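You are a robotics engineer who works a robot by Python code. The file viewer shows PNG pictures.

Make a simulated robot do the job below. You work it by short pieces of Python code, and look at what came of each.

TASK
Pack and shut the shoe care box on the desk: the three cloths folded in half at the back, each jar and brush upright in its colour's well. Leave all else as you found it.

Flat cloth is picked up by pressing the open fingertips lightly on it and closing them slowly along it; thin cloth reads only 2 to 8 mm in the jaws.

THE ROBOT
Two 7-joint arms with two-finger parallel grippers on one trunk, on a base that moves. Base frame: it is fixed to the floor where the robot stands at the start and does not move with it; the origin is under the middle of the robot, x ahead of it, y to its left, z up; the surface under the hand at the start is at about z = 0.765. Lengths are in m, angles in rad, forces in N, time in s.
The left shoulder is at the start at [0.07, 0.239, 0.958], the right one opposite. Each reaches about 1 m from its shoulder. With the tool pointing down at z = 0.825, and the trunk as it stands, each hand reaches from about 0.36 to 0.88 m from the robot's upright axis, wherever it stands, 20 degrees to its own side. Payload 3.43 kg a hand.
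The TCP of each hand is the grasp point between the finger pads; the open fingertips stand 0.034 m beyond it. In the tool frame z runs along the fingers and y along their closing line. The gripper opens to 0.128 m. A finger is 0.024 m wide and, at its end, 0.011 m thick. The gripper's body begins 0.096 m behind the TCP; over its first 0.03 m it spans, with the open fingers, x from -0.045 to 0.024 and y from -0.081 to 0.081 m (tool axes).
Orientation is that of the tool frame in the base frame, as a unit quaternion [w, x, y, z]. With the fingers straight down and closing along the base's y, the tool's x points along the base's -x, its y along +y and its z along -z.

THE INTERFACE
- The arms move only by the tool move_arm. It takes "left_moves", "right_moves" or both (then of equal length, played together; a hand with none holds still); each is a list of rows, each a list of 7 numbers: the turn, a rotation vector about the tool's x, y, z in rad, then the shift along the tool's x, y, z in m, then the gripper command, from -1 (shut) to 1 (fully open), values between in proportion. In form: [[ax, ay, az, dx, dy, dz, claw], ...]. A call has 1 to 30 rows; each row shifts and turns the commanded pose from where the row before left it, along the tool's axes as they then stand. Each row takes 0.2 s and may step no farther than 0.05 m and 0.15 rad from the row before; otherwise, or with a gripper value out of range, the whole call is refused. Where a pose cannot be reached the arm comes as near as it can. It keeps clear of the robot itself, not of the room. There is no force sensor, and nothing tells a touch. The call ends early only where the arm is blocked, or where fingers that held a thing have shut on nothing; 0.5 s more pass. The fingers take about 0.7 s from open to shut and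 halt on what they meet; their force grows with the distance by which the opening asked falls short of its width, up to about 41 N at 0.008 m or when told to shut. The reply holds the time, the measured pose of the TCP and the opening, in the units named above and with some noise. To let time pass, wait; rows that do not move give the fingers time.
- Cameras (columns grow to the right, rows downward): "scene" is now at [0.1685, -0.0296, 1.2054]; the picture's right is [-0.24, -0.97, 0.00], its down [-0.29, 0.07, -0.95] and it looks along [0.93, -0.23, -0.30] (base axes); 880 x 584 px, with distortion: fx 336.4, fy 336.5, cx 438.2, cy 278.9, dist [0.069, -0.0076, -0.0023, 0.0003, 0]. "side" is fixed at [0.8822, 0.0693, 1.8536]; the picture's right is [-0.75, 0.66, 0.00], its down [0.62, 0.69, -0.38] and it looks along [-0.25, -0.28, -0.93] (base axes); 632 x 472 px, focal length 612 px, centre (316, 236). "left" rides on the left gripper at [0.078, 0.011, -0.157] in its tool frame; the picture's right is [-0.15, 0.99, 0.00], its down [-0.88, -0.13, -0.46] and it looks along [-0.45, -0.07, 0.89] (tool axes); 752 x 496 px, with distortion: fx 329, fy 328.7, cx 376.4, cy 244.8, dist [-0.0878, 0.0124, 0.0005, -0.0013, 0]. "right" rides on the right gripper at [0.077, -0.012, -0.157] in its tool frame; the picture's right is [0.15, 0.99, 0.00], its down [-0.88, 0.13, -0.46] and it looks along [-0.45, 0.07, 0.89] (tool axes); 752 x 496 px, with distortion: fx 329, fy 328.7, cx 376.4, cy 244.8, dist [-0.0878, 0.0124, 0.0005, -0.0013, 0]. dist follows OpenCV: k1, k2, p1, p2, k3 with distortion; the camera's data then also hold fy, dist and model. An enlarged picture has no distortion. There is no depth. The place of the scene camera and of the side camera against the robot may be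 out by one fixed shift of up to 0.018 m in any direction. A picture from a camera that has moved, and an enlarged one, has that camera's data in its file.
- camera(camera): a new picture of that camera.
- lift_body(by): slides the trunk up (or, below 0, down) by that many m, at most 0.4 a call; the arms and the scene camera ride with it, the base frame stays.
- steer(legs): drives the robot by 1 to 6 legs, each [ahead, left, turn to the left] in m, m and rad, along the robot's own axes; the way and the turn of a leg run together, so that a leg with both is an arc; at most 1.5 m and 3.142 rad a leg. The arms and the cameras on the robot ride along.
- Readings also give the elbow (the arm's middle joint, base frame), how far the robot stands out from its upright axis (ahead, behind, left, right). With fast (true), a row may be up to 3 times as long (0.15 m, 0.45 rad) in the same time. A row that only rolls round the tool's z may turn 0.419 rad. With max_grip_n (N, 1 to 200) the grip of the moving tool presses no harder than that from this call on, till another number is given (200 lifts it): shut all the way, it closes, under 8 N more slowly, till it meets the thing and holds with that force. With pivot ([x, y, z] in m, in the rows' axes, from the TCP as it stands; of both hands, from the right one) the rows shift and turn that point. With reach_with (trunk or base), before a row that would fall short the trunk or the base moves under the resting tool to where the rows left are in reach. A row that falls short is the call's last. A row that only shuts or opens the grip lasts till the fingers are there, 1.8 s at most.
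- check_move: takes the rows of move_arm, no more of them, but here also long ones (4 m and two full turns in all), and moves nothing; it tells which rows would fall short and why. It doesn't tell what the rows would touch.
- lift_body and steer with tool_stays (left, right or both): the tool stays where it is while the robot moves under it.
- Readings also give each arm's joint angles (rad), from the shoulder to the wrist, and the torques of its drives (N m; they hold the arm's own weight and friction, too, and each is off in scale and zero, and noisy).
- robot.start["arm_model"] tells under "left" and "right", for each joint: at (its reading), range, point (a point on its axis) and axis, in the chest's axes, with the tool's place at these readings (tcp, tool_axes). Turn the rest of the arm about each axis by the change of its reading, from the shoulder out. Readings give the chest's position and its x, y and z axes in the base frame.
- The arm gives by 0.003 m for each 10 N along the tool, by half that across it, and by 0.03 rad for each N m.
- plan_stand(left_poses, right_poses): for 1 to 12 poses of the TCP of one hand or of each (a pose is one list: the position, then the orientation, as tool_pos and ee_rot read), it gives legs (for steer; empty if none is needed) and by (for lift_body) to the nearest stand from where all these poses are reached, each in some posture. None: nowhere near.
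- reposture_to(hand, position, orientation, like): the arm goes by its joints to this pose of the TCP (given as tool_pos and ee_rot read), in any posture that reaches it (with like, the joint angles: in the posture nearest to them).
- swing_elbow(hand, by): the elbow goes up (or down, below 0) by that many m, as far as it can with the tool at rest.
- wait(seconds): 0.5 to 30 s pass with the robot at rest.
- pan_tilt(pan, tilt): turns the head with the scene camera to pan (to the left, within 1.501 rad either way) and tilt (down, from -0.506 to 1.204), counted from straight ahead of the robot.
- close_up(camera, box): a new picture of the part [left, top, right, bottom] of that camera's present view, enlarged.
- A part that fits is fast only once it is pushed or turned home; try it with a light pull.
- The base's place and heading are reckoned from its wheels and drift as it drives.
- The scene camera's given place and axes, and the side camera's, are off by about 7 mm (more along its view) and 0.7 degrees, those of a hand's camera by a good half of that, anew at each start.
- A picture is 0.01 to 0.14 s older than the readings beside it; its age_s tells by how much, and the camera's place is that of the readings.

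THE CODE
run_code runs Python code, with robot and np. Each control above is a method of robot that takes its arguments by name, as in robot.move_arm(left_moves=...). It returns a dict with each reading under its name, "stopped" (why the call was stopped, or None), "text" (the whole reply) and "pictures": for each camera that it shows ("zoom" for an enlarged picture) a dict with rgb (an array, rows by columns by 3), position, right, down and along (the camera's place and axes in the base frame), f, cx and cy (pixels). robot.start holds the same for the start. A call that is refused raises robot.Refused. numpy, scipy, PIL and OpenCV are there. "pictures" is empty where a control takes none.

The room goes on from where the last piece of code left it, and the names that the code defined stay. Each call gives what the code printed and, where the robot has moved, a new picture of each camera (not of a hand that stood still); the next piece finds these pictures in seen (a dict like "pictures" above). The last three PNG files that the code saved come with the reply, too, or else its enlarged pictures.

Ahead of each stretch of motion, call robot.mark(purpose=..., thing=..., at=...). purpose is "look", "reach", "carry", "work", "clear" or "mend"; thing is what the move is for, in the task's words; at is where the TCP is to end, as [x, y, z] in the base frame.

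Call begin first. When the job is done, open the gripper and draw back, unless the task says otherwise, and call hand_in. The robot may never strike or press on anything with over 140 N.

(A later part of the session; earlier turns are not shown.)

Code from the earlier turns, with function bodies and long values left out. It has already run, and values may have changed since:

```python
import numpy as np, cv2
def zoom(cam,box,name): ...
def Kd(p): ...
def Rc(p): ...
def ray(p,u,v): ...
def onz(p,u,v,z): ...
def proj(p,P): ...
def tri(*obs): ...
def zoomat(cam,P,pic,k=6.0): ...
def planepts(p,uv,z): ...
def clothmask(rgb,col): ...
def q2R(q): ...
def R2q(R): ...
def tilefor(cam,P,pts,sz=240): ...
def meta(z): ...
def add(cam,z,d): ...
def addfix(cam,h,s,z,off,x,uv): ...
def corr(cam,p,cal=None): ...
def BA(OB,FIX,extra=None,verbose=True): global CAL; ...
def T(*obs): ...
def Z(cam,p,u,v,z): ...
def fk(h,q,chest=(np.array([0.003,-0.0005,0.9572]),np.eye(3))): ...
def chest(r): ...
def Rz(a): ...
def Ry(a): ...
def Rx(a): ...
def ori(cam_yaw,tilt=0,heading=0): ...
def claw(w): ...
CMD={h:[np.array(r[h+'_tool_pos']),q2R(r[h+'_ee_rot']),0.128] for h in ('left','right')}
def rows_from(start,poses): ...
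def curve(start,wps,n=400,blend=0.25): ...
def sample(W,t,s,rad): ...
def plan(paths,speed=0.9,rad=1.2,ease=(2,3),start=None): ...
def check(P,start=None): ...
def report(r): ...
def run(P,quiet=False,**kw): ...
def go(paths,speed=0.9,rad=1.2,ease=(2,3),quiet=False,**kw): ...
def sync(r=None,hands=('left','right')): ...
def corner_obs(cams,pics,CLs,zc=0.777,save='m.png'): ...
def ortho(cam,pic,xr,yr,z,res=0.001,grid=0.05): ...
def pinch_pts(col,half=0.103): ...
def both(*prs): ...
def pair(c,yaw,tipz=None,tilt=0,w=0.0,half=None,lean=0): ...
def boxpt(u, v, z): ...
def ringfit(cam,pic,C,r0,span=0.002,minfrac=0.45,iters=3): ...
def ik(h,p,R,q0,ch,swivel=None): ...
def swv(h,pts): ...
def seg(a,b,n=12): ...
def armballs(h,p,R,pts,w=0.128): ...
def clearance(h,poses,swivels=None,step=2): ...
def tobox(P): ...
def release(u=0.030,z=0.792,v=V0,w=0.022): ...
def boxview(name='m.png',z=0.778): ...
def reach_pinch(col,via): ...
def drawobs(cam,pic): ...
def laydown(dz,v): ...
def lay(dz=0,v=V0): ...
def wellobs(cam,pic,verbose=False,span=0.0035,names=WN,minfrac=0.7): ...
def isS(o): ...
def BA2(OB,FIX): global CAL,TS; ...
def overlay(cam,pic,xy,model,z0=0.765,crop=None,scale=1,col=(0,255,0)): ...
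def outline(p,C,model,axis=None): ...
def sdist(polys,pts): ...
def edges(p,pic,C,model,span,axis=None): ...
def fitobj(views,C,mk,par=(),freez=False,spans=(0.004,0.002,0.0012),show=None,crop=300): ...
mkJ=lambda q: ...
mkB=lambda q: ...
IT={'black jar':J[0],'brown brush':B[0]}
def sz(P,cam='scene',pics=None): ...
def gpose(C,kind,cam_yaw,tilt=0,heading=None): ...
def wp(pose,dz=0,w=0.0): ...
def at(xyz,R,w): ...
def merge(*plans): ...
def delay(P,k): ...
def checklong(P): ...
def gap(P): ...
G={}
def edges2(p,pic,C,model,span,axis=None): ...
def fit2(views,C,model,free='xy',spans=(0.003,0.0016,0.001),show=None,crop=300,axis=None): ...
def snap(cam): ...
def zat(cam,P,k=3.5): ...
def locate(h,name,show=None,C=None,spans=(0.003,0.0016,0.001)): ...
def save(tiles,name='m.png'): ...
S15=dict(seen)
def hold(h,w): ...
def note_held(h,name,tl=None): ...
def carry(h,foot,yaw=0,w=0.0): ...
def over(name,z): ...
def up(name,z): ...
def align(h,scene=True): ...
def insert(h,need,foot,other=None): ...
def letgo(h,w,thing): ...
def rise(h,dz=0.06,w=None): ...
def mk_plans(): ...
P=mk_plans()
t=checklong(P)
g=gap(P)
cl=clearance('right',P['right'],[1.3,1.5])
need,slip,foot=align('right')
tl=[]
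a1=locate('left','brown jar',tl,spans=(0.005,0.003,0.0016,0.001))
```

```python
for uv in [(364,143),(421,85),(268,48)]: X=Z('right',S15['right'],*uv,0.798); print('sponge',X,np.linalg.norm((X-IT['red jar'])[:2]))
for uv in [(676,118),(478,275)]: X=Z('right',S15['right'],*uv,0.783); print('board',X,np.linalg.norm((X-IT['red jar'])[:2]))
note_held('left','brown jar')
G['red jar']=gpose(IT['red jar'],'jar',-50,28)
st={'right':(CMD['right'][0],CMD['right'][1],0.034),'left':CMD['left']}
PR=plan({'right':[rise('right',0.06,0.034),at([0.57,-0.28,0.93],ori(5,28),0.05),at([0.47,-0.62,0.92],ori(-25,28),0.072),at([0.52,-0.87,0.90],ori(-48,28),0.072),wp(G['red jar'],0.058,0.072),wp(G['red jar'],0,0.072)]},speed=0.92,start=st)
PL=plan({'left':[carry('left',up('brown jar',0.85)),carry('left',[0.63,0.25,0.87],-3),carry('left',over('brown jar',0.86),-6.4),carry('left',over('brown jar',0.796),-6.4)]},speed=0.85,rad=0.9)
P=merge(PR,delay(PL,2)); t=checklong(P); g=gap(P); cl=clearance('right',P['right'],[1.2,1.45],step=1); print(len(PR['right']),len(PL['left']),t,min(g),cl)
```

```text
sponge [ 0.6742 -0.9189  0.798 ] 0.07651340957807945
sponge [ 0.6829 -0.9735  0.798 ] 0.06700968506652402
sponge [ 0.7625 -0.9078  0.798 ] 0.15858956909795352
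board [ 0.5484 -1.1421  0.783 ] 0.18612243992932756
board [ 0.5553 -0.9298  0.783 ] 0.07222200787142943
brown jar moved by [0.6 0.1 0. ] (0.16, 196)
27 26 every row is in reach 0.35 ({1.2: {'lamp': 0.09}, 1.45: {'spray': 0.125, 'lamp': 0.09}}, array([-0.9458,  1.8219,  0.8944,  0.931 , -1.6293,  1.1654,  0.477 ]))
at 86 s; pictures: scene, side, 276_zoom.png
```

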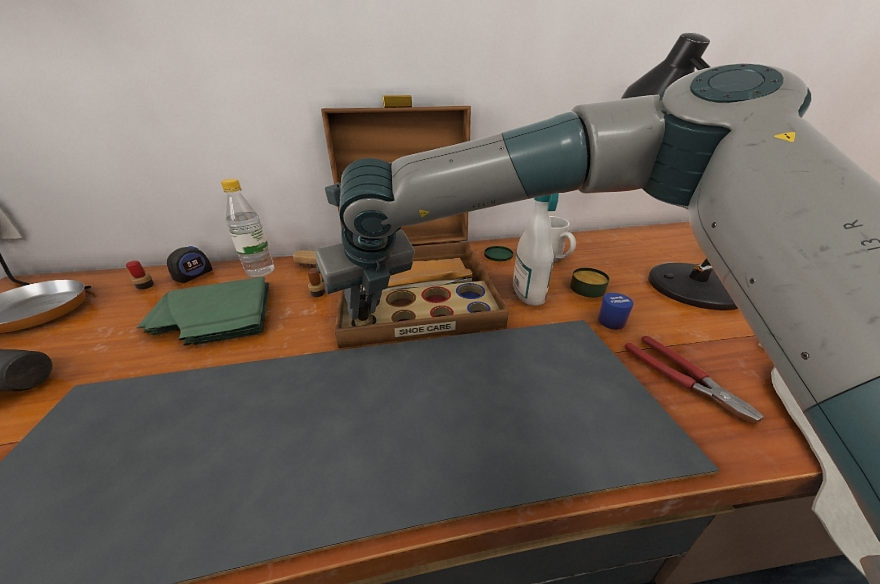

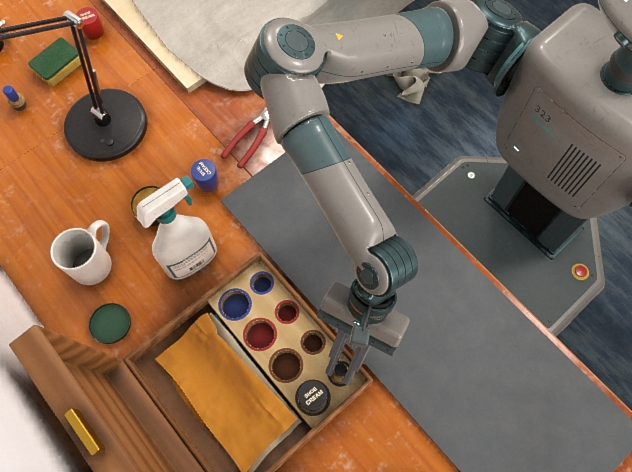

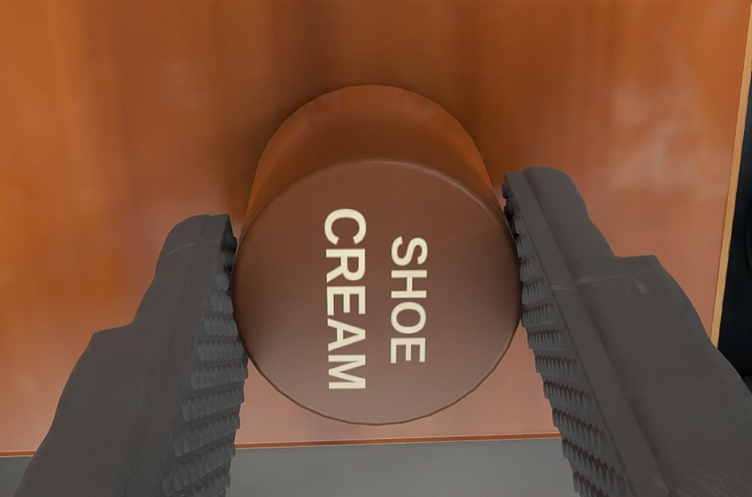

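```python
assert t=='every row is in reach'
letgo('right',0.034,'black brush')
robot.mark(purpose='carry',thing='brown jar; right hand reaches for the red jar',at=list(carry('left',over('brown jar',0.773),-6.4)[0]))
r=run(P)
need,slip,foot=align('left')
tl=[]; a2=locate('right','red jar',tl); save(tl,'m2.png')
```

```text
left [ 0.7849 -0.1169  0.8611] err mm [-0.8  0.8  1.1] rot [-0.     -0.0028  0.0018] w 0.0474 elbow [0.531, 0.1149, 1.096] 
   q [1.936, -0.08, -1.957, 0.827, -1.03, 1.527, -0.77] tau [36.73, 3.32, 4.69, -4.58, 0.08, 0.14, 0.04]
right [ 0.6109 -0.9614  0.8282] err mm [0.8 0.2 0.5] rot [0.0004 0.0055 0.0024] w 0.0708 elbow [0.242, -0.711, 1.008] 
   q [2.129, 1.347, -2.087, 0.967, -1.719, 1.227, 0.49] tau [15.35, -15.12, 8.8, -0.38, -0.41, -0.39, 0.03]
stopped None t 93.9 chest [0.0634, -0.0626, 0.9563] base [0.059, -0.0618, 0.004]
  br [ 0.1 -0. ] 0.0303 0.63;  bk [ 0.1 -0.2] 0.0303 0.62;  sn [ 0. -0.] 0.0223 0.85;  br [ 0.2 -0.1] 0.0302 1.0;  bk [ 0.3 -0.2] 0.0303 0.65;  sr [-0.2 -0. ] 0.0223 1.0;  sn [ 0.2 -0.2] 0.0223 0.85;
 brown jar foot [ 0.7854 -0.1172  0.7966] slip mm [ 0.  -0.1] (0.11, 165) lean [-0.006  -0.0031] need mm [ 1.  -0.1]
red jar at [ 0.616  -0.9694  0.765 ] vs plan (tool x,y mm) [0.4 0.5] (0.11, 177)
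at 94 s; pictures: scene, right, left, side, m.png, m2.png
```

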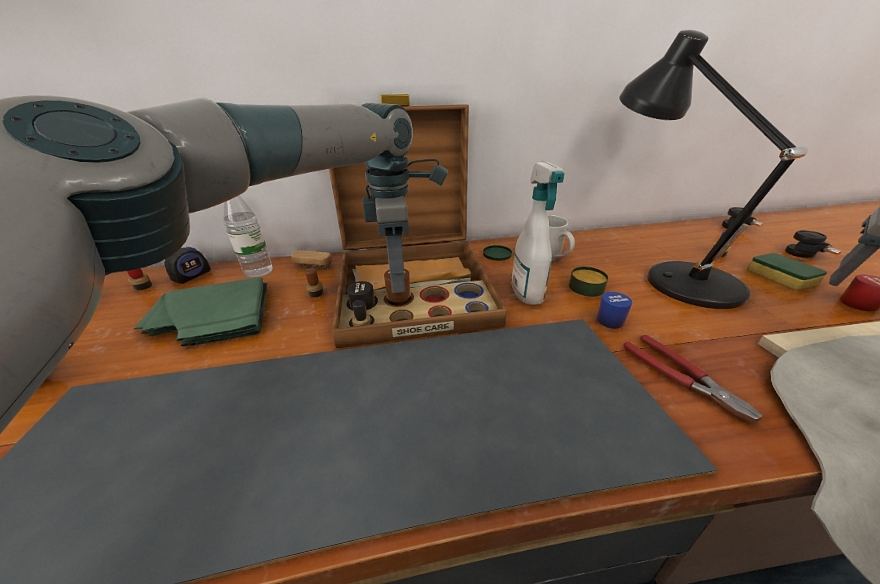

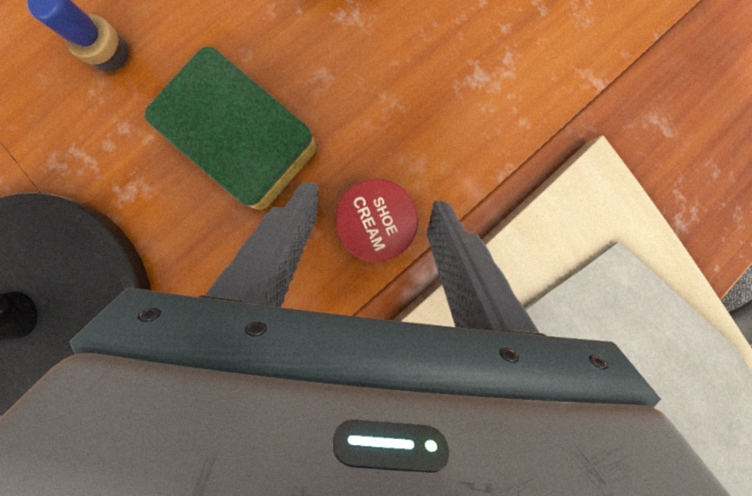

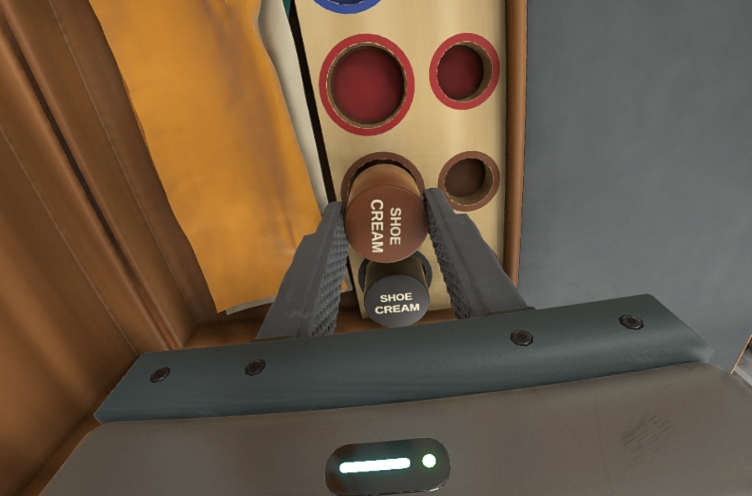

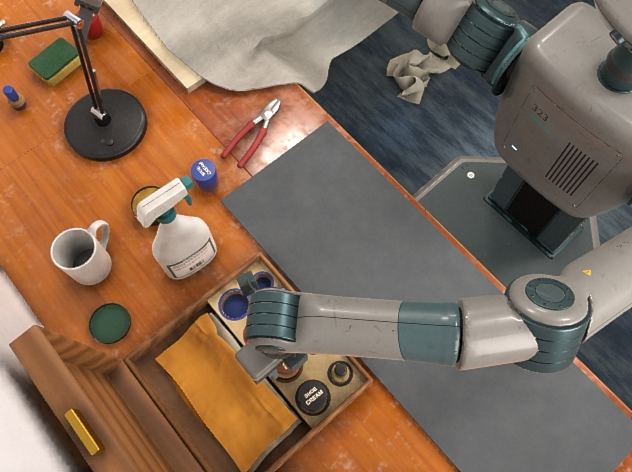

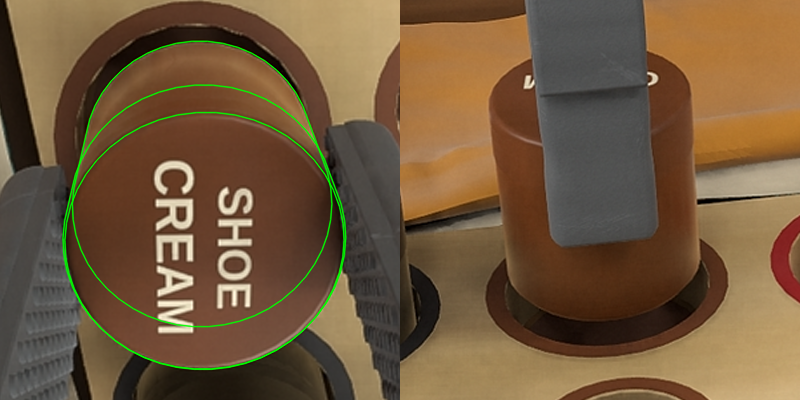

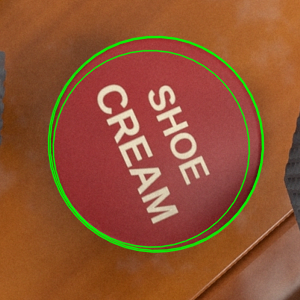

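```python
IT['red jar']=a2
r=insert('left',need,foot,other='right')
need2,slip2,foot2=align('left')
tl=[]; note_held('right','red jar',tl); IT['blue brush']=locate('right','blue brush',tl,spans=(0.005,0.003,0.0016,0.001)); save(tl,'m2.png')
S16={'right':snap('right')}
```

```text
left [ 0.7861 -0.1165  0.8377] err mm [-0.6  1.3  1.6] rot [ 0.0014 -0.0014  0.0018] w 0.0474 elbow [0.535, 0.117, 1.085] 
   q [1.908, -0.075, -1.965, 0.848, -1.047, 1.494, -0.757] tau [34.36, 1.47, 4.99, -4.43, 0.38, -0.03, 0.03]
right [ 0.6105 -0.9612  0.8282] err mm [0.4 0.4 0.5] rot [0.0047 0.0056 0.0031] w 0.0479 elbow [0.242, -0.711, 1.008] 
   q [2.128, 1.347, -2.084, 0.963, -1.716, 1.229, 0.489] tau [14.56, -16.16, 8.36, -0.44, -0.18, -0.54, -0.09]
stopped None t 95.8 chest [0.0633, -0.0625, 0.9564] base [0.059, -0.0617, 0.004]
  sn [-0.  -0.2] 0.0223 0.77;  br [ 0.1 -0.2] 0.0302 1.0;  sr [-0.3 -0.2] 0.0223 1.0;  sn [ 0.1 -0.4] 0.0222 0.78;
 brown jar foot [ 0.7866 -0.1167  0.7731] slip mm [ 0.  -0.1] (0.16, 144) lean [-0.0055 -0.0046] need mm [-0.2 -0.6]
red jar moved by [1.2 0.6 0. ] (0.14, 168)
blue brush at [ 0.8425 -0.9128  0.765 ] vs plan (tool x,y mm) [1.2 0.9] (0.1, 151)
at 96 s; pictures: scene, right, left, side, m.png, m2.png
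```

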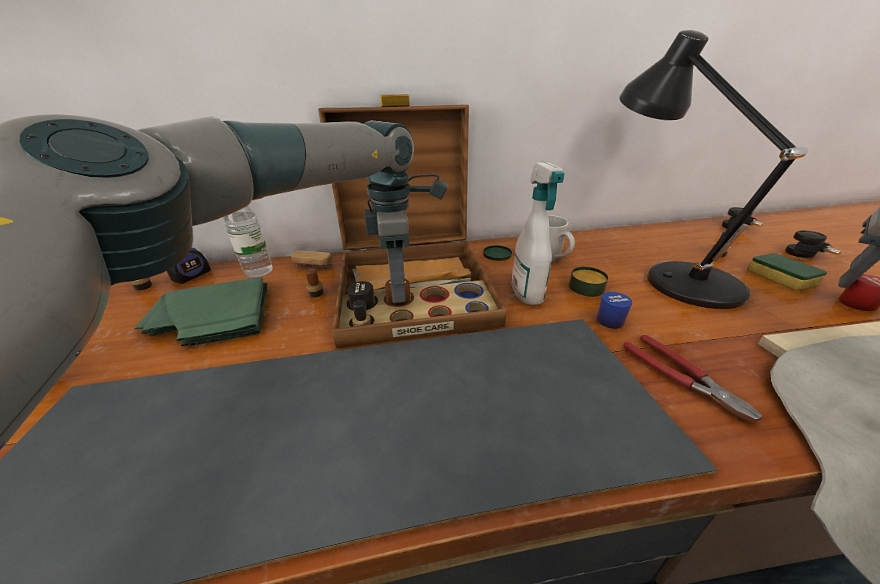

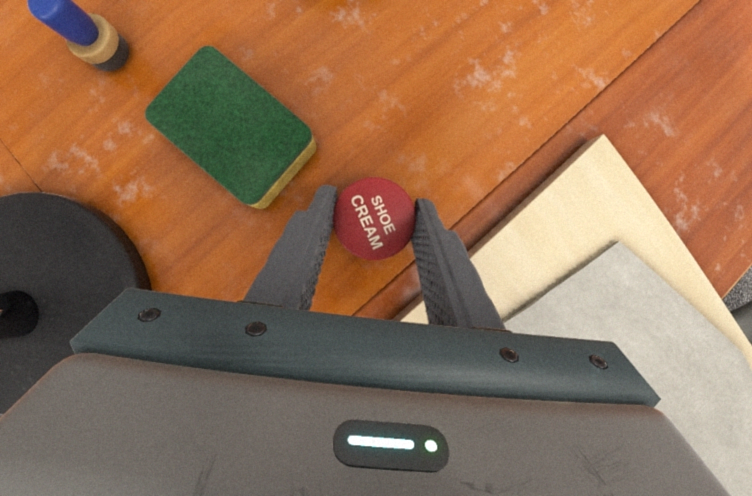

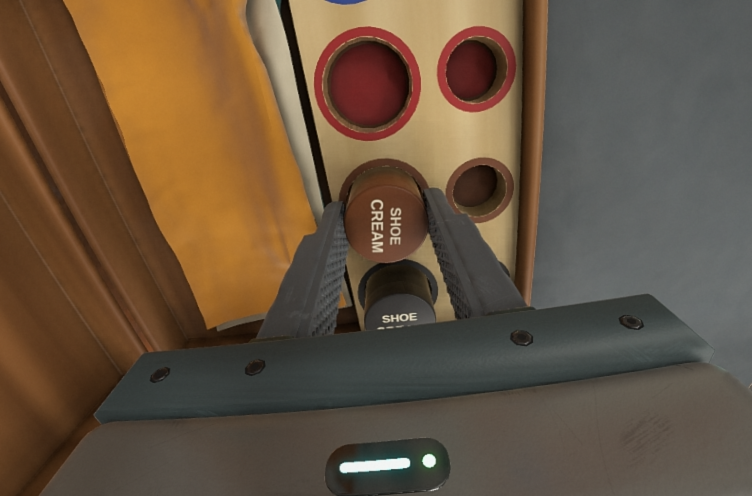

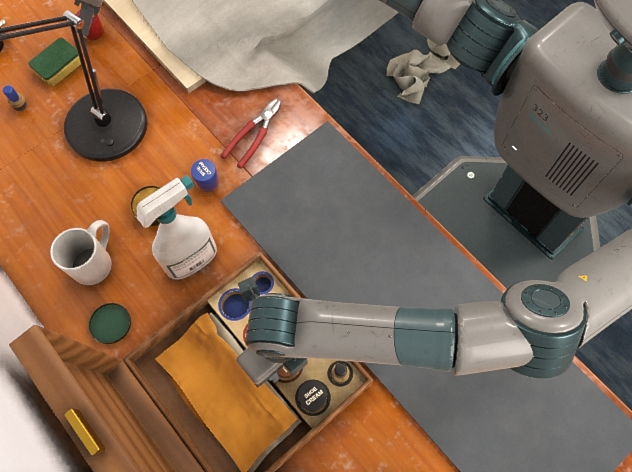

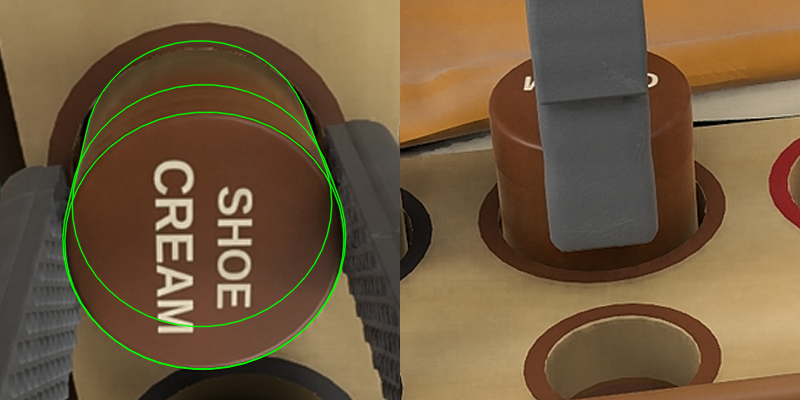

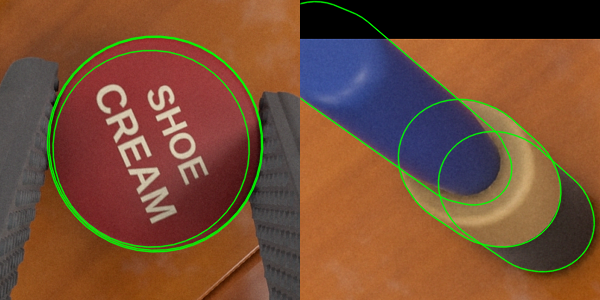

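```python
G['brown brush']=gpose(IT['brown brush'],'brush',-8,28)
st={'left':(CMD['left'][0],CMD['left'][1],0.062),'right':CMD['right']}
PL=plan({'left':[rise('left',0.07,0.062),at([0.82,0.01,0.92],ori(-35,20,-8),0.046),wp(G['brown brush'],0.06,0.046),wp(G['brown brush'],0,0.046)]},speed=0.8,start=st)
PR=plan({'right':[carry('right',up('red jar',0.835)),carry('right',[0.52,-0.87,0.86],3),carry('right',[0.48,-0.62,0.87],25),carry('right',[0.58,-0.28,0.87],52),carry('right',over('red jar',0.85),55),carry('right',over('red jar',0.796),55)]},speed=0.88,rad=1.0)
P=merge(PL,PR); t=checklong(P); g=gap(P); cl=clearance('right',P['right'],[1.2,1.45],step=1); print(len(PR['right']),len(PL['left']),t,min(g),cl)
```

```text
27 18 every row is in reach 0.108 ({1.2: {'spray': 0.085, 'lamp': 0.084}, 1.45: {'spray': 0.085, 'lamp': 0.084}}, array([-1.1519,  2.5656,  1.2717,  1.7667, -1.6866,  1.1812,  1.1379]))
at 96 s; pictures: scene, side
```

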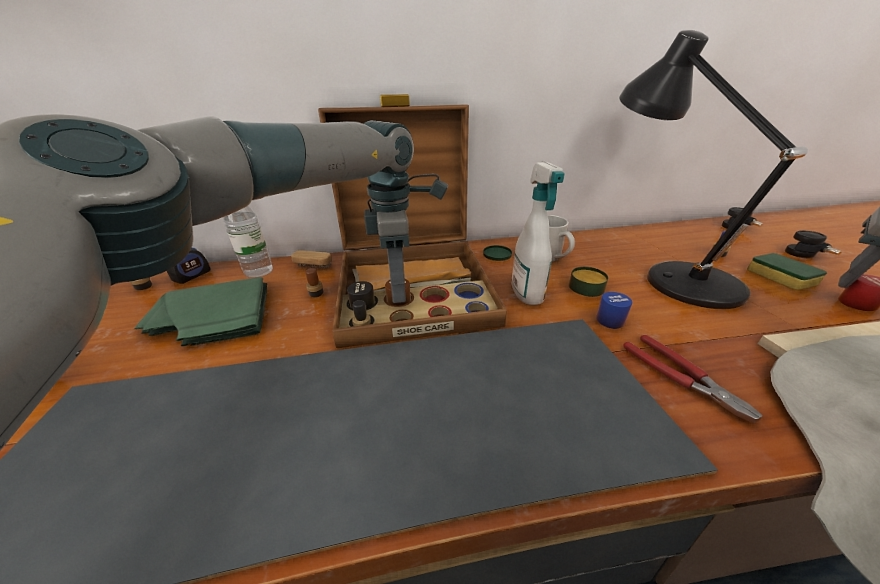

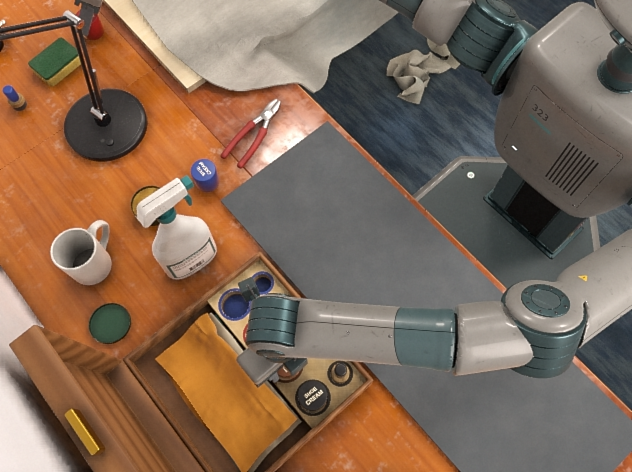

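```python
assert t=='every row is in reach' and min(g)>0.05 and min([9]+[v for d in cl[0].values() for v in d.values()])>0.03
letgo('left',0.062,'brown jar')
robot.mark(purpose='carry',thing='red jar; left hand reaches for the brown brush',at=list(carry('right',over('red jar',0.773),55)[0]))
r=run(P)
need,slip,foot=align('right')
tl=[]; a1=locate('left','brown brush',tl); save(tl,'m2.png')
```

```text
left [0.8697 0.0567 0.8331] err mm [-0.2  0.5  0.4] rot [ 0.0003 -0.0013 -0.0026] w 0.0454 elbow [0.509, 0.291, 1.126] 
   q [2.032, 0.325, -2.171, 1.354, -1.41, 0.915, 0.848] tau [34.08, -0.84, 6.09, -4.88, -0.17, -0.1, 0.1]
right [ 0.7733 -0.1904  0.8583] err mm [-1.2  0.2 -0.4] rot [0.0003 0.0055 0.0015] w 0.0476 elbow [0.482, -0.484, 1.12] 
   q [2.032, 0.515, -1.943, 1.731, -1.646, 1.155, 1.154] tau [27.19, -1.06, 10.39, -3.06, -0.6, -0.31, 0.05]
stopped None t 103.6 chest [0.0643, -0.0602, 0.9581] base [0.059, -0.0618, 0.004]
  sr [ 0.4 -0.9] 0.0224 0.65;  sr [ 0.5 -0.6] 0.0223 0.65;
 red jar foot [ 0.7835 -0.1902  0.795 ] slip mm [0.1 0.2] (0.18, 88) lean [-0.0024 -0.0027] need mm [1.4 0.5]
brown brush at [0.8794 0.0549 0.765 ] vs plan (tool x,y mm) [ 0.3 -0. ] (0.19, 123)
at 104 s; pictures: scene, right, left, side, m.png, m2.png
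```

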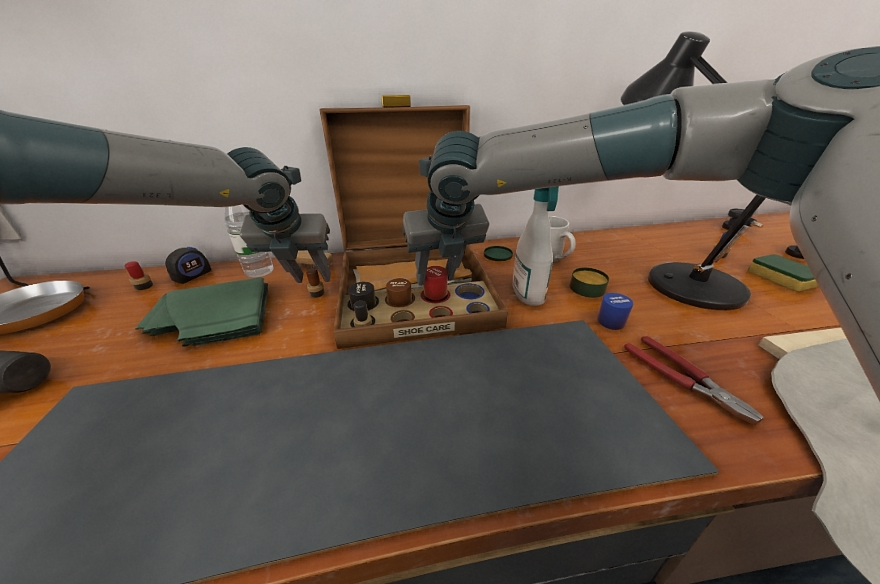

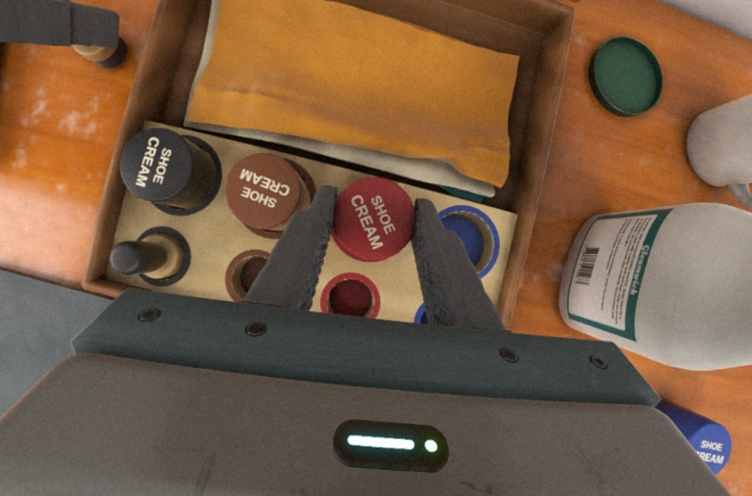

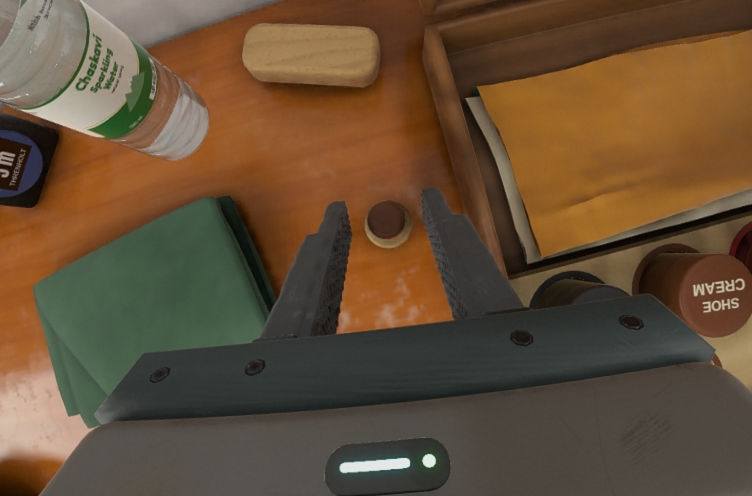

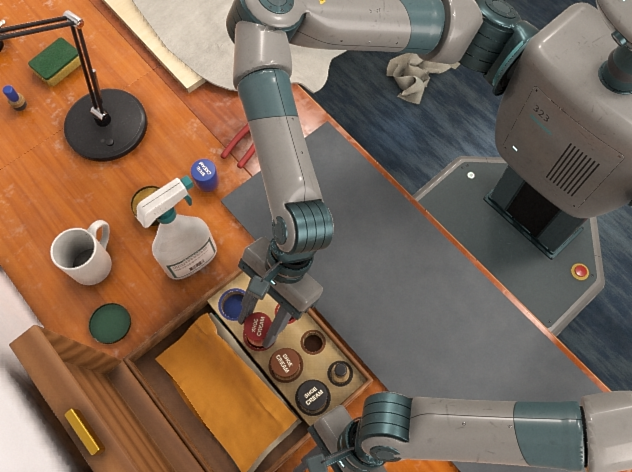

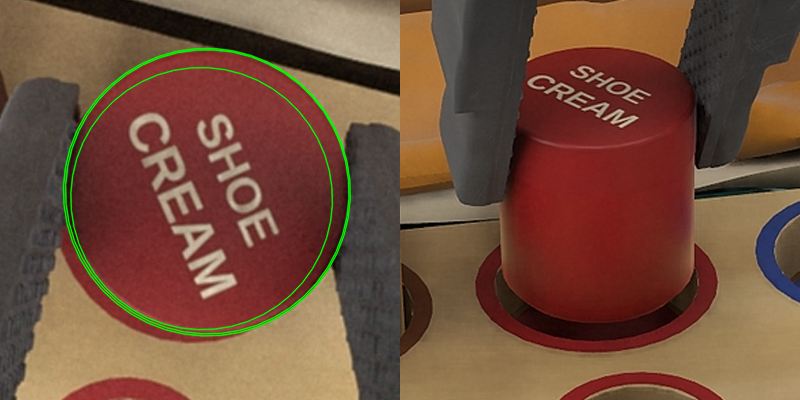

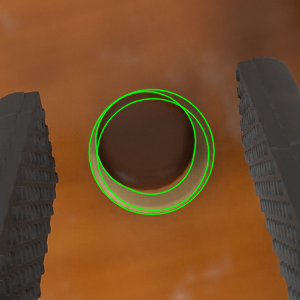

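```python
IT['brown brush']=a1
r=insert('right',need,foot,other='left')
need2,slip2,foot2=align('right')
tl=[]; note_held('left','brown brush',tl); save(tl,'m2.png')
```

```text
left [0.8698 0.0568 0.8335] err mm [-0.1  0.6  0.8] rot [ 0.0025  0.0024 -0.0022] w 0.0213 elbow [0.51, 0.29, 1.126] 
   q [2.03, 0.325, -2.168, 1.347, -1.403, 0.922, 0.84] tau [34.16, -0.82, 6.23, -5.25, -0.1, -0.05, -0.01]
right [ 0.7754 -0.1897  0.8363] err mm [-0.5  0.5 -0. ] rot [0.0004 0.0036 0.0015] w 0.0476 elbow [0.488, -0.484, 1.108] 
   q [1.998, 0.513, -1.953, 1.738, -1.686, 1.134, 1.176] tau [27.26, -2.14, 9.8, -2.46, -0.6, -0.28, -0.06]
stopped None t 105.4 chest [0.0643, -0.0601, 0.9581] base [0.059, -0.0618, 0.004]

 red jar foot [ 0.7858 -0.1896  0.7731] slip mm [0.1 0.2] (0.22, 79) lean [-0.0028 -0.0024] need mm [-1.3  0.6]
brown brush moved by [0.1 0.5 0. ] (0.25, 104)
at 105 s; pictures: scene, right, left, side, m.png, m2.png
```

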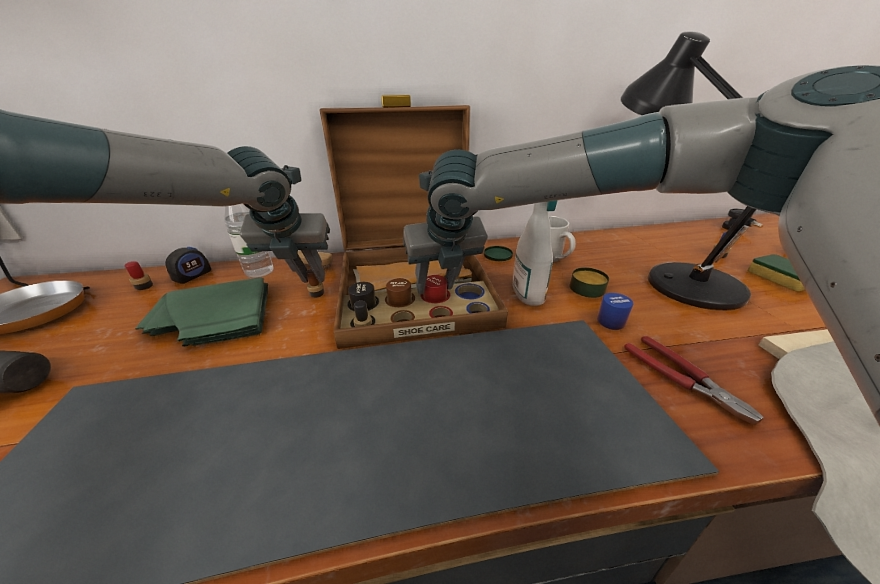

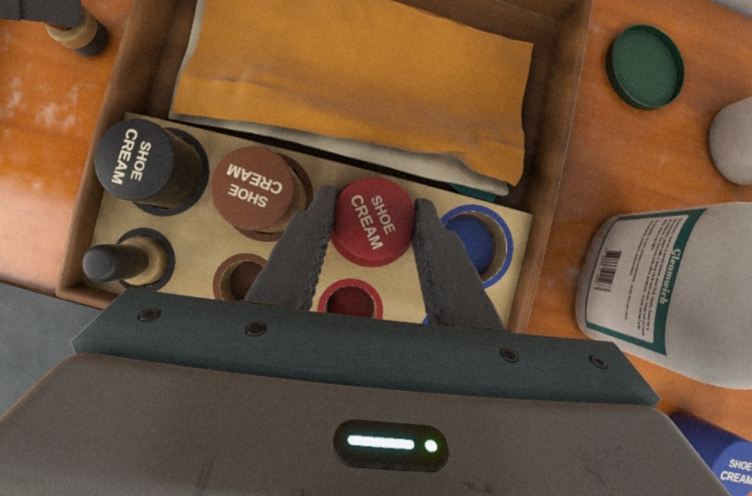

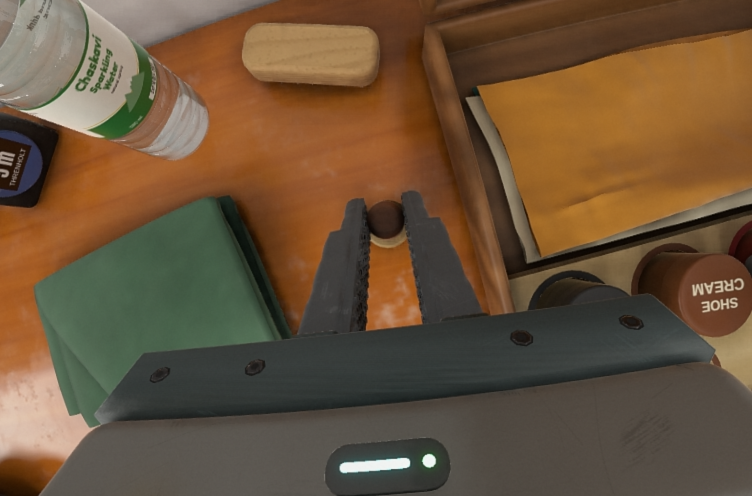

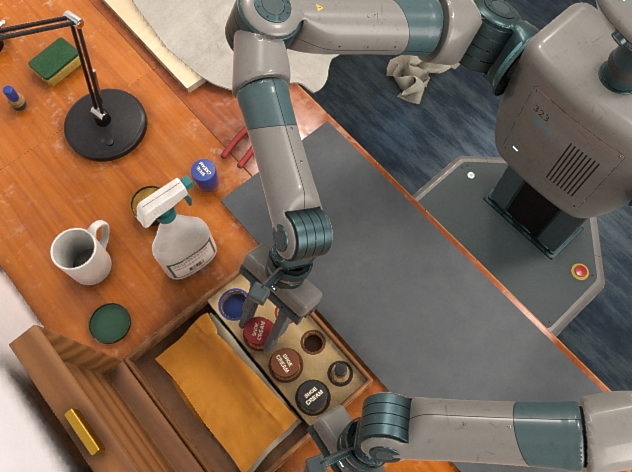

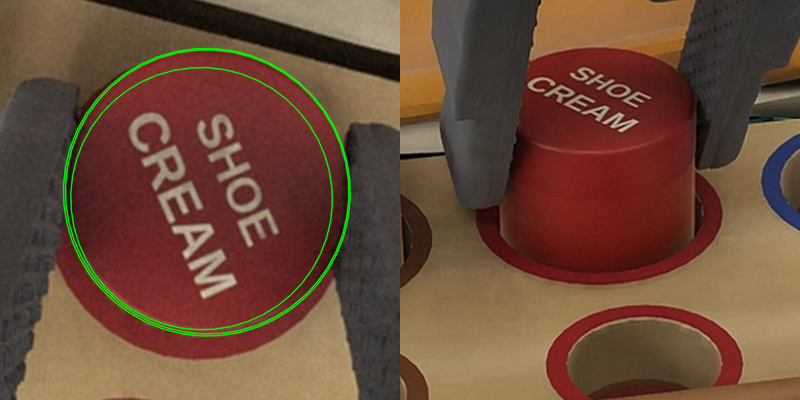

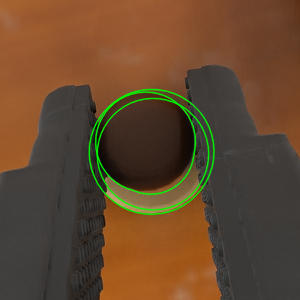

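```python
print('swivel',swv('right',fk('right',r['right_joint angles'],chest(r))[2]))
for args in [(90,0,None),(60,0,None),(-60,0,None),(-50,22,None),(-60,25,None),(-45,28,None)]:
    gp=gpose(IT['blue jar'],'jar',*args); pl=gpose(over('blue jar',0.773),'jar',*args)
    print(args,'pick',clearance('right',[wp(gp,0.06,0.072),wp(gp,0,0.072)],[1.2,1.45],1)[0],'place',clearance('right',[wp(pl,0.07,0.05),wp(pl,0,0.056)],[1.2,1.45],1))
```

```text
swivel 1.2028668956063637
(90, 0, None) pick {1.2: {'spray': 0.037}, 1.45: {'spray': 0.037}} place ({1.2: {'spray': 0.028}, 1.45: {'spray': 0.014}}, array([ 1.8106,  0.4779, -1.6951,  1.2399, -1.3668,  1.6265, -0.8164]))
(60, 0, None) pick {1.2: {'spray': 0.011}, 1.45: {'spray': 0.011}} place ({1.2: {'spray': 0.028}, 1.45: {'spray': 0.014}}, array([ 1.8106,  0.4778, -1.695 ,  1.2397, -1.3668,  1.6265, -0.2929]))
(-60, 0, None) pick {1.2: {'spray': 0.037, 'lamp': 0.121}, 1.45: {'spray': 0.037, 'lamp': 0.121}} place ({1.2: {'spray': 0.018}, 1.45: {'spray': 0.014}}, array([ 1.8105,  0.4777, -1.6951,  1.2393, -1.3668,  1.6266,  1.8011]))
(-50, 22, None) pick {1.2: {'spray': 0.029}, 1.45: {'spray': 0.029}} place ({1.2: {'spray': 0.061}, 1.45: {'spray': 0.061}}, array([ 1.7953,  0.4589, -1.6706,  1.4925, -1.7382,  1.7058,  1.8699]))
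(-60, 25, None) pick {1.2: {'spray': 0.02}, 1.45: {'spray': 0.02}} place ({1.2: {'spray': 0.067}, 1.45: {'spray': 0.066}}, array([ 1.7807,  0.4101, -1.6648,  1.449 , -1.7684,  1.7897,  2.0325]))
(-45, 28, None) pick {1.2: {'spray': 0.039}, 1.45: {'spray': 0.039}} place ({1.2: {'spray': 0.06}, 1.45: {'spray': 0.06}}, array([ 1.7854,  0.4677, -1.668 ,  1.5887, -1.8476,  1.7183,  1.8623]))
at 105 s; pictures: none, as the robot has not moved
```

```python
G['blue jar']=gpose(IT['blue jar'],'jar',-25,28)
st={'right':(CMD['right'][0],CMD['right'][1],0.056),'left':CMD['left']}
PR=plan({'right':[rise('right',0.065,0.056),at([0.61,-0.26,0.92],ori(-5,28),0.066),at([0.585,-0.46,0.91],ori(-22,28),0.072),wp(G['blue jar'],0.058,0.072),wp(G['blue jar'],0,0.072)]},speed=0.8,start=st)
PL=plan({'left':[carry('left',up('brown brush',0.865)),carry('left',over('brown brush',0.865),-7),carry('left',over('brown brush',0.796),-7)]},speed=0.65,rad=0.7)
P=merge(PR,delay(PL,4)); t=checklong(P); g=gap(P); cl=clearance('right',P['right'],[1.2,1.45],step=1); print(len(PR['right']),len(PL['left']),t,g,cl)
```

```text
17 14 every row is in reach [0.107, 0.114, 0.136, 0.165, 0.192, 0.22, 0.25, 0.268, 0.272, 0.275, 0.28, 0.282, 0.266, 0.236, 0.218, 0.213, 0.212, 0.211] ({1.2: {'spray': 0.066}, 1.45: {'spray': 0.066}}, array([ 2.1141,  1.1693, -2.0229,  2.0693, -1.8423,  1.3926,  1.3393]))
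at 105 s; pictures: scene, side
```

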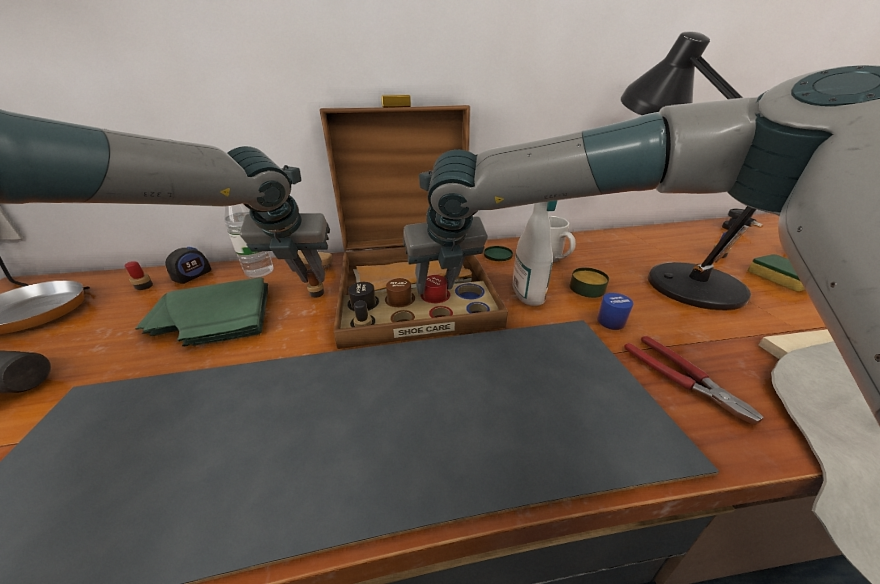

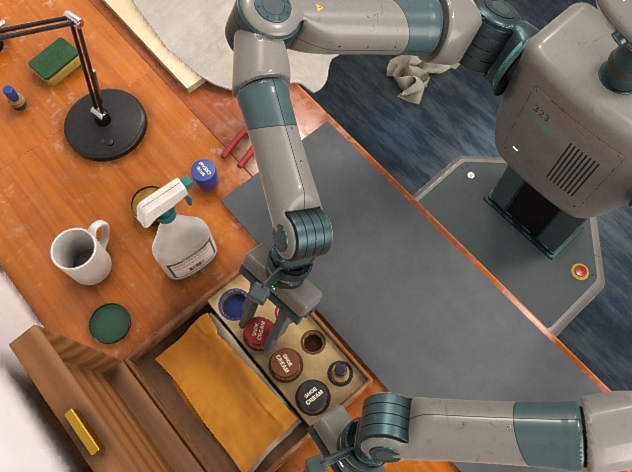

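```python
assert t=='every row is in reach' and min(g)>0.05 and min([9]+[v for d in cl[0].values() for v in d.values()])>0.03
letgo('right',0.056,'red jar')
robot.mark(purpose='carry',thing='brown brush; right hand reaches for the blue jar',at=list(carry('left',over('brown brush',0.773),-7)[0]))
r=run(P)
need,slip,foot=align('left')
tl=[]; a2=locate('right','blue jar',tl); save(tl,'m2.png')
```

```text
left [ 0.7141 -0.1137  0.8644] err mm [-1.  -0.1  0.7] rot [ 0.0014  0.0078 -0.0047] w 0.0208 elbow [0.483, 0.207, 1.201] 
   q [2.213, 0.129, -2.108, 1.71, -1.445, 0.918, 1.262] tau [28.71, 3.17, 5.42, -5.81, -0.33, 0.0, -0.02]
right [ 0.6518 -0.4978  0.8275] err mm [-0.3 -0.1 -0.2] rot [ 0.0012 -0.     -0.0018] w 0.0716 elbow [0.301, -0.681, 1.056] 
   q [2.173, 1.159, -2.089, 2.079, -1.831, 1.372, 1.354] tau [17.61, -10.55, 9.77, -1.5, -0.52, -0.04, -0.07]
stopped None t 110.6 chest [0.0632, -0.0616, 0.9573] base [0.059, -0.0618, 0.004]
  br [-0.3  0.3] 0.0302 0.6;  bn [-0.3  0.1] 0.0303 0.64;  bk [-0.4  0.1] 0.0303 0.7;  sr [-0.5  0.1] 0.0223 1.0;  br [0.  0.3] 0.0303 0.63;  bn [0.  0.3] 0.0302 0.62;  bk [-0.1  0.3] 0.0302 0.71;  sr [-0.2  0.2] 0.0223 1.0;
 brown brush foot [ 0.7234 -0.1164  0.7959] slip mm [-0.  -0.1] (0.2, 73) lean [ 0.0028 -0.0001] need mm [1. 1.]
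blue jar at [ 0.6617 -0.5031  0.765 ] vs plan (tool x,y mm) [1.4 0.9] (0.1, 199)
at 111 s; pictures: scene, right, left, side, m.png, m2.png
```

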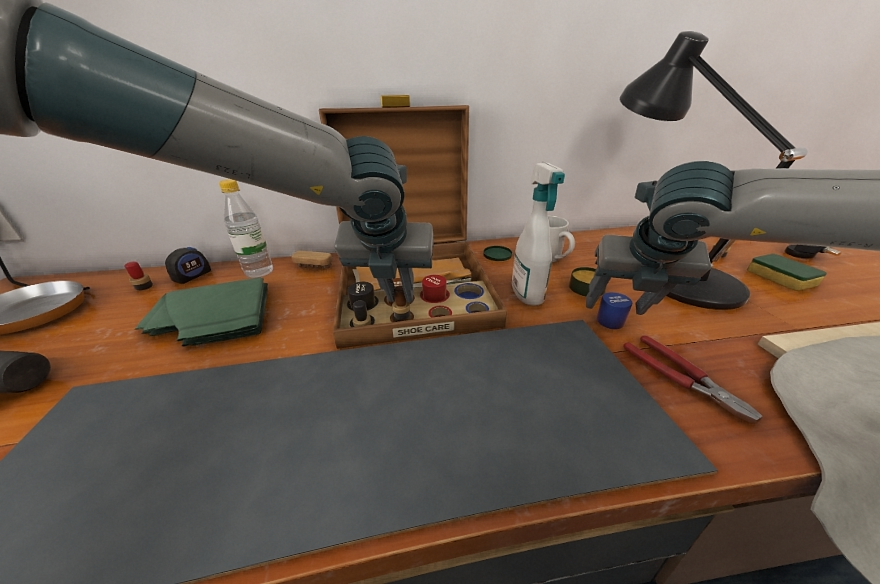

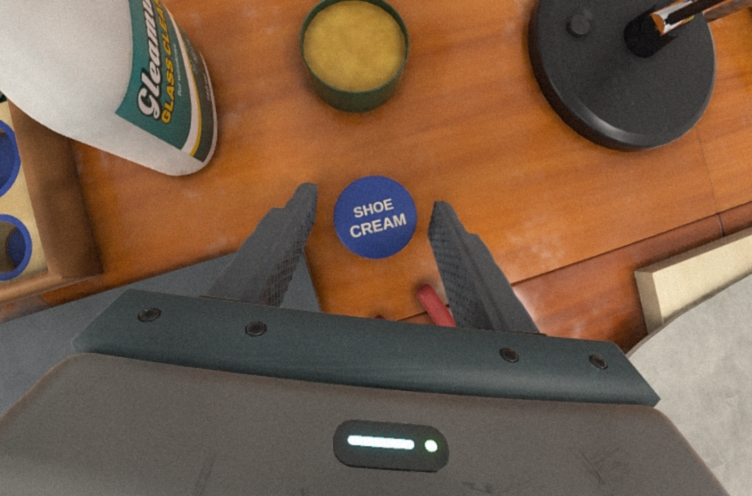

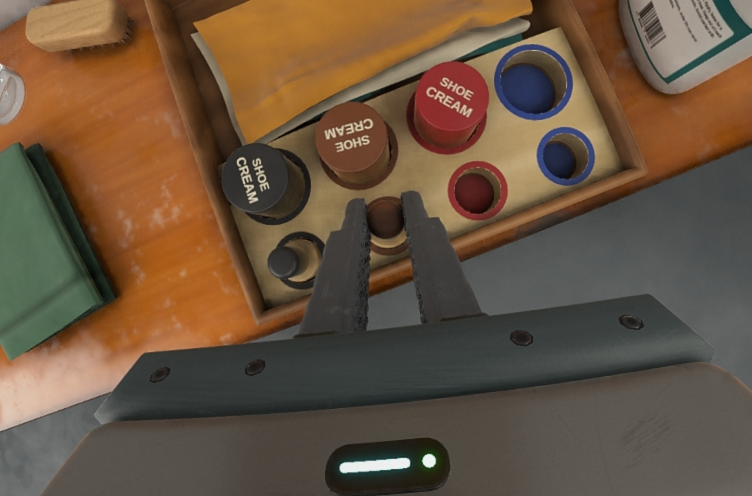

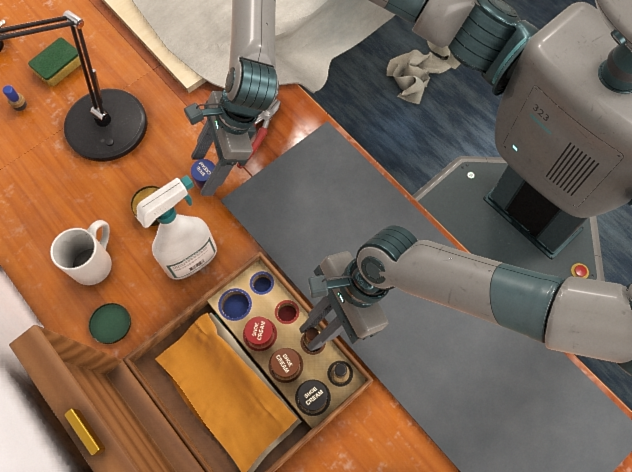

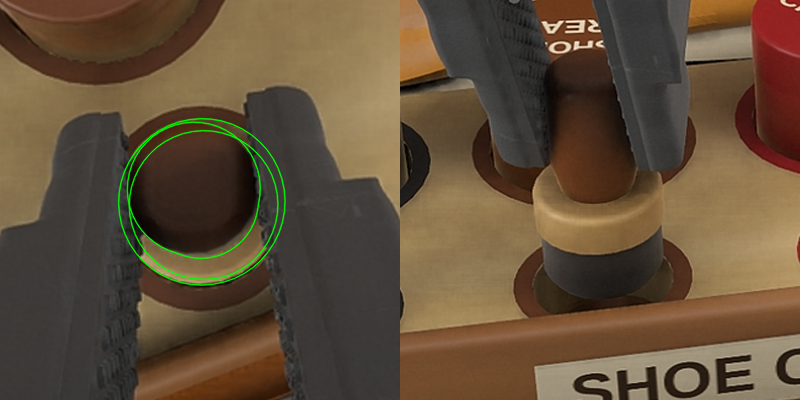

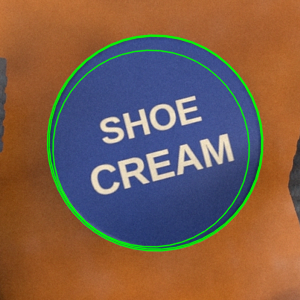

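```python
IT['blue jar']=a2
r=insert('left',need,foot,other='right')
need2,slip2,foot2=align('left')
tl=[]; note_held('right','blue jar',tl); save(tl,'m2.png')
Z15=S15['left']
S17=dict(seen)
```

```text
left [ 0.7156 -0.1122  0.8433] err mm [-0.5  0.3  2.8] rot [ 0.0021 -0.005  -0.0063] w 0.0208 elbow [0.489, 0.205, 1.192] 
   q [2.19, 0.122, -2.135, 1.731, -1.508, 0.888, 1.314] tau [26.48, 2.05, 4.42, -4.58, 0.01, 0.21, 0.09]
right [ 0.652  -0.4975  0.8283] err mm [-0.1  0.2  0.6] rot [ 0.0054  0.001  -0.001 ] w 0.0479 elbow [0.302, -0.68, 1.056] 
   q [2.171, 1.157, -2.087, 2.073, -1.824, 1.372, 1.351] tau [17.05, -10.1, 10.04, -1.0, -0.35, -0.24, 0.03]
stopped None t 112.5 chest [0.0627, -0.0616, 0.9574] base [0.059, -0.0618, 0.004]
  bn [-0.3  0.1] 0.0302 0.64;  bk [-0.4  0.1] 0.0302 0.71;  sr [-0.6  0.1] 0.0223 1.0;  sk [-0.4  0. ] 0.0223 0.6;  br [-0.1  0.3] 0.0302 0.63;  bn [-0.1  0.1] 0.0302 0.62;  bk [-0.2  0.2] 0.0302 0.71;  sr [-0.3  0.2] 0.0223 1.0;  sk [-0.1  0.2] 0.0223 0.61;
 brown brush foot [ 0.7256 -0.1149  0.7748] slip mm [-0.  0.] (0.15, 59) lean [-0.0082  0.0006] need mm [-1.4 -0.5]
blue jar moved by [0.4 0.9 0. ] (0.12, 191)
at 112 s; pictures: scene, right, left, side, m.png, m2.png
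```

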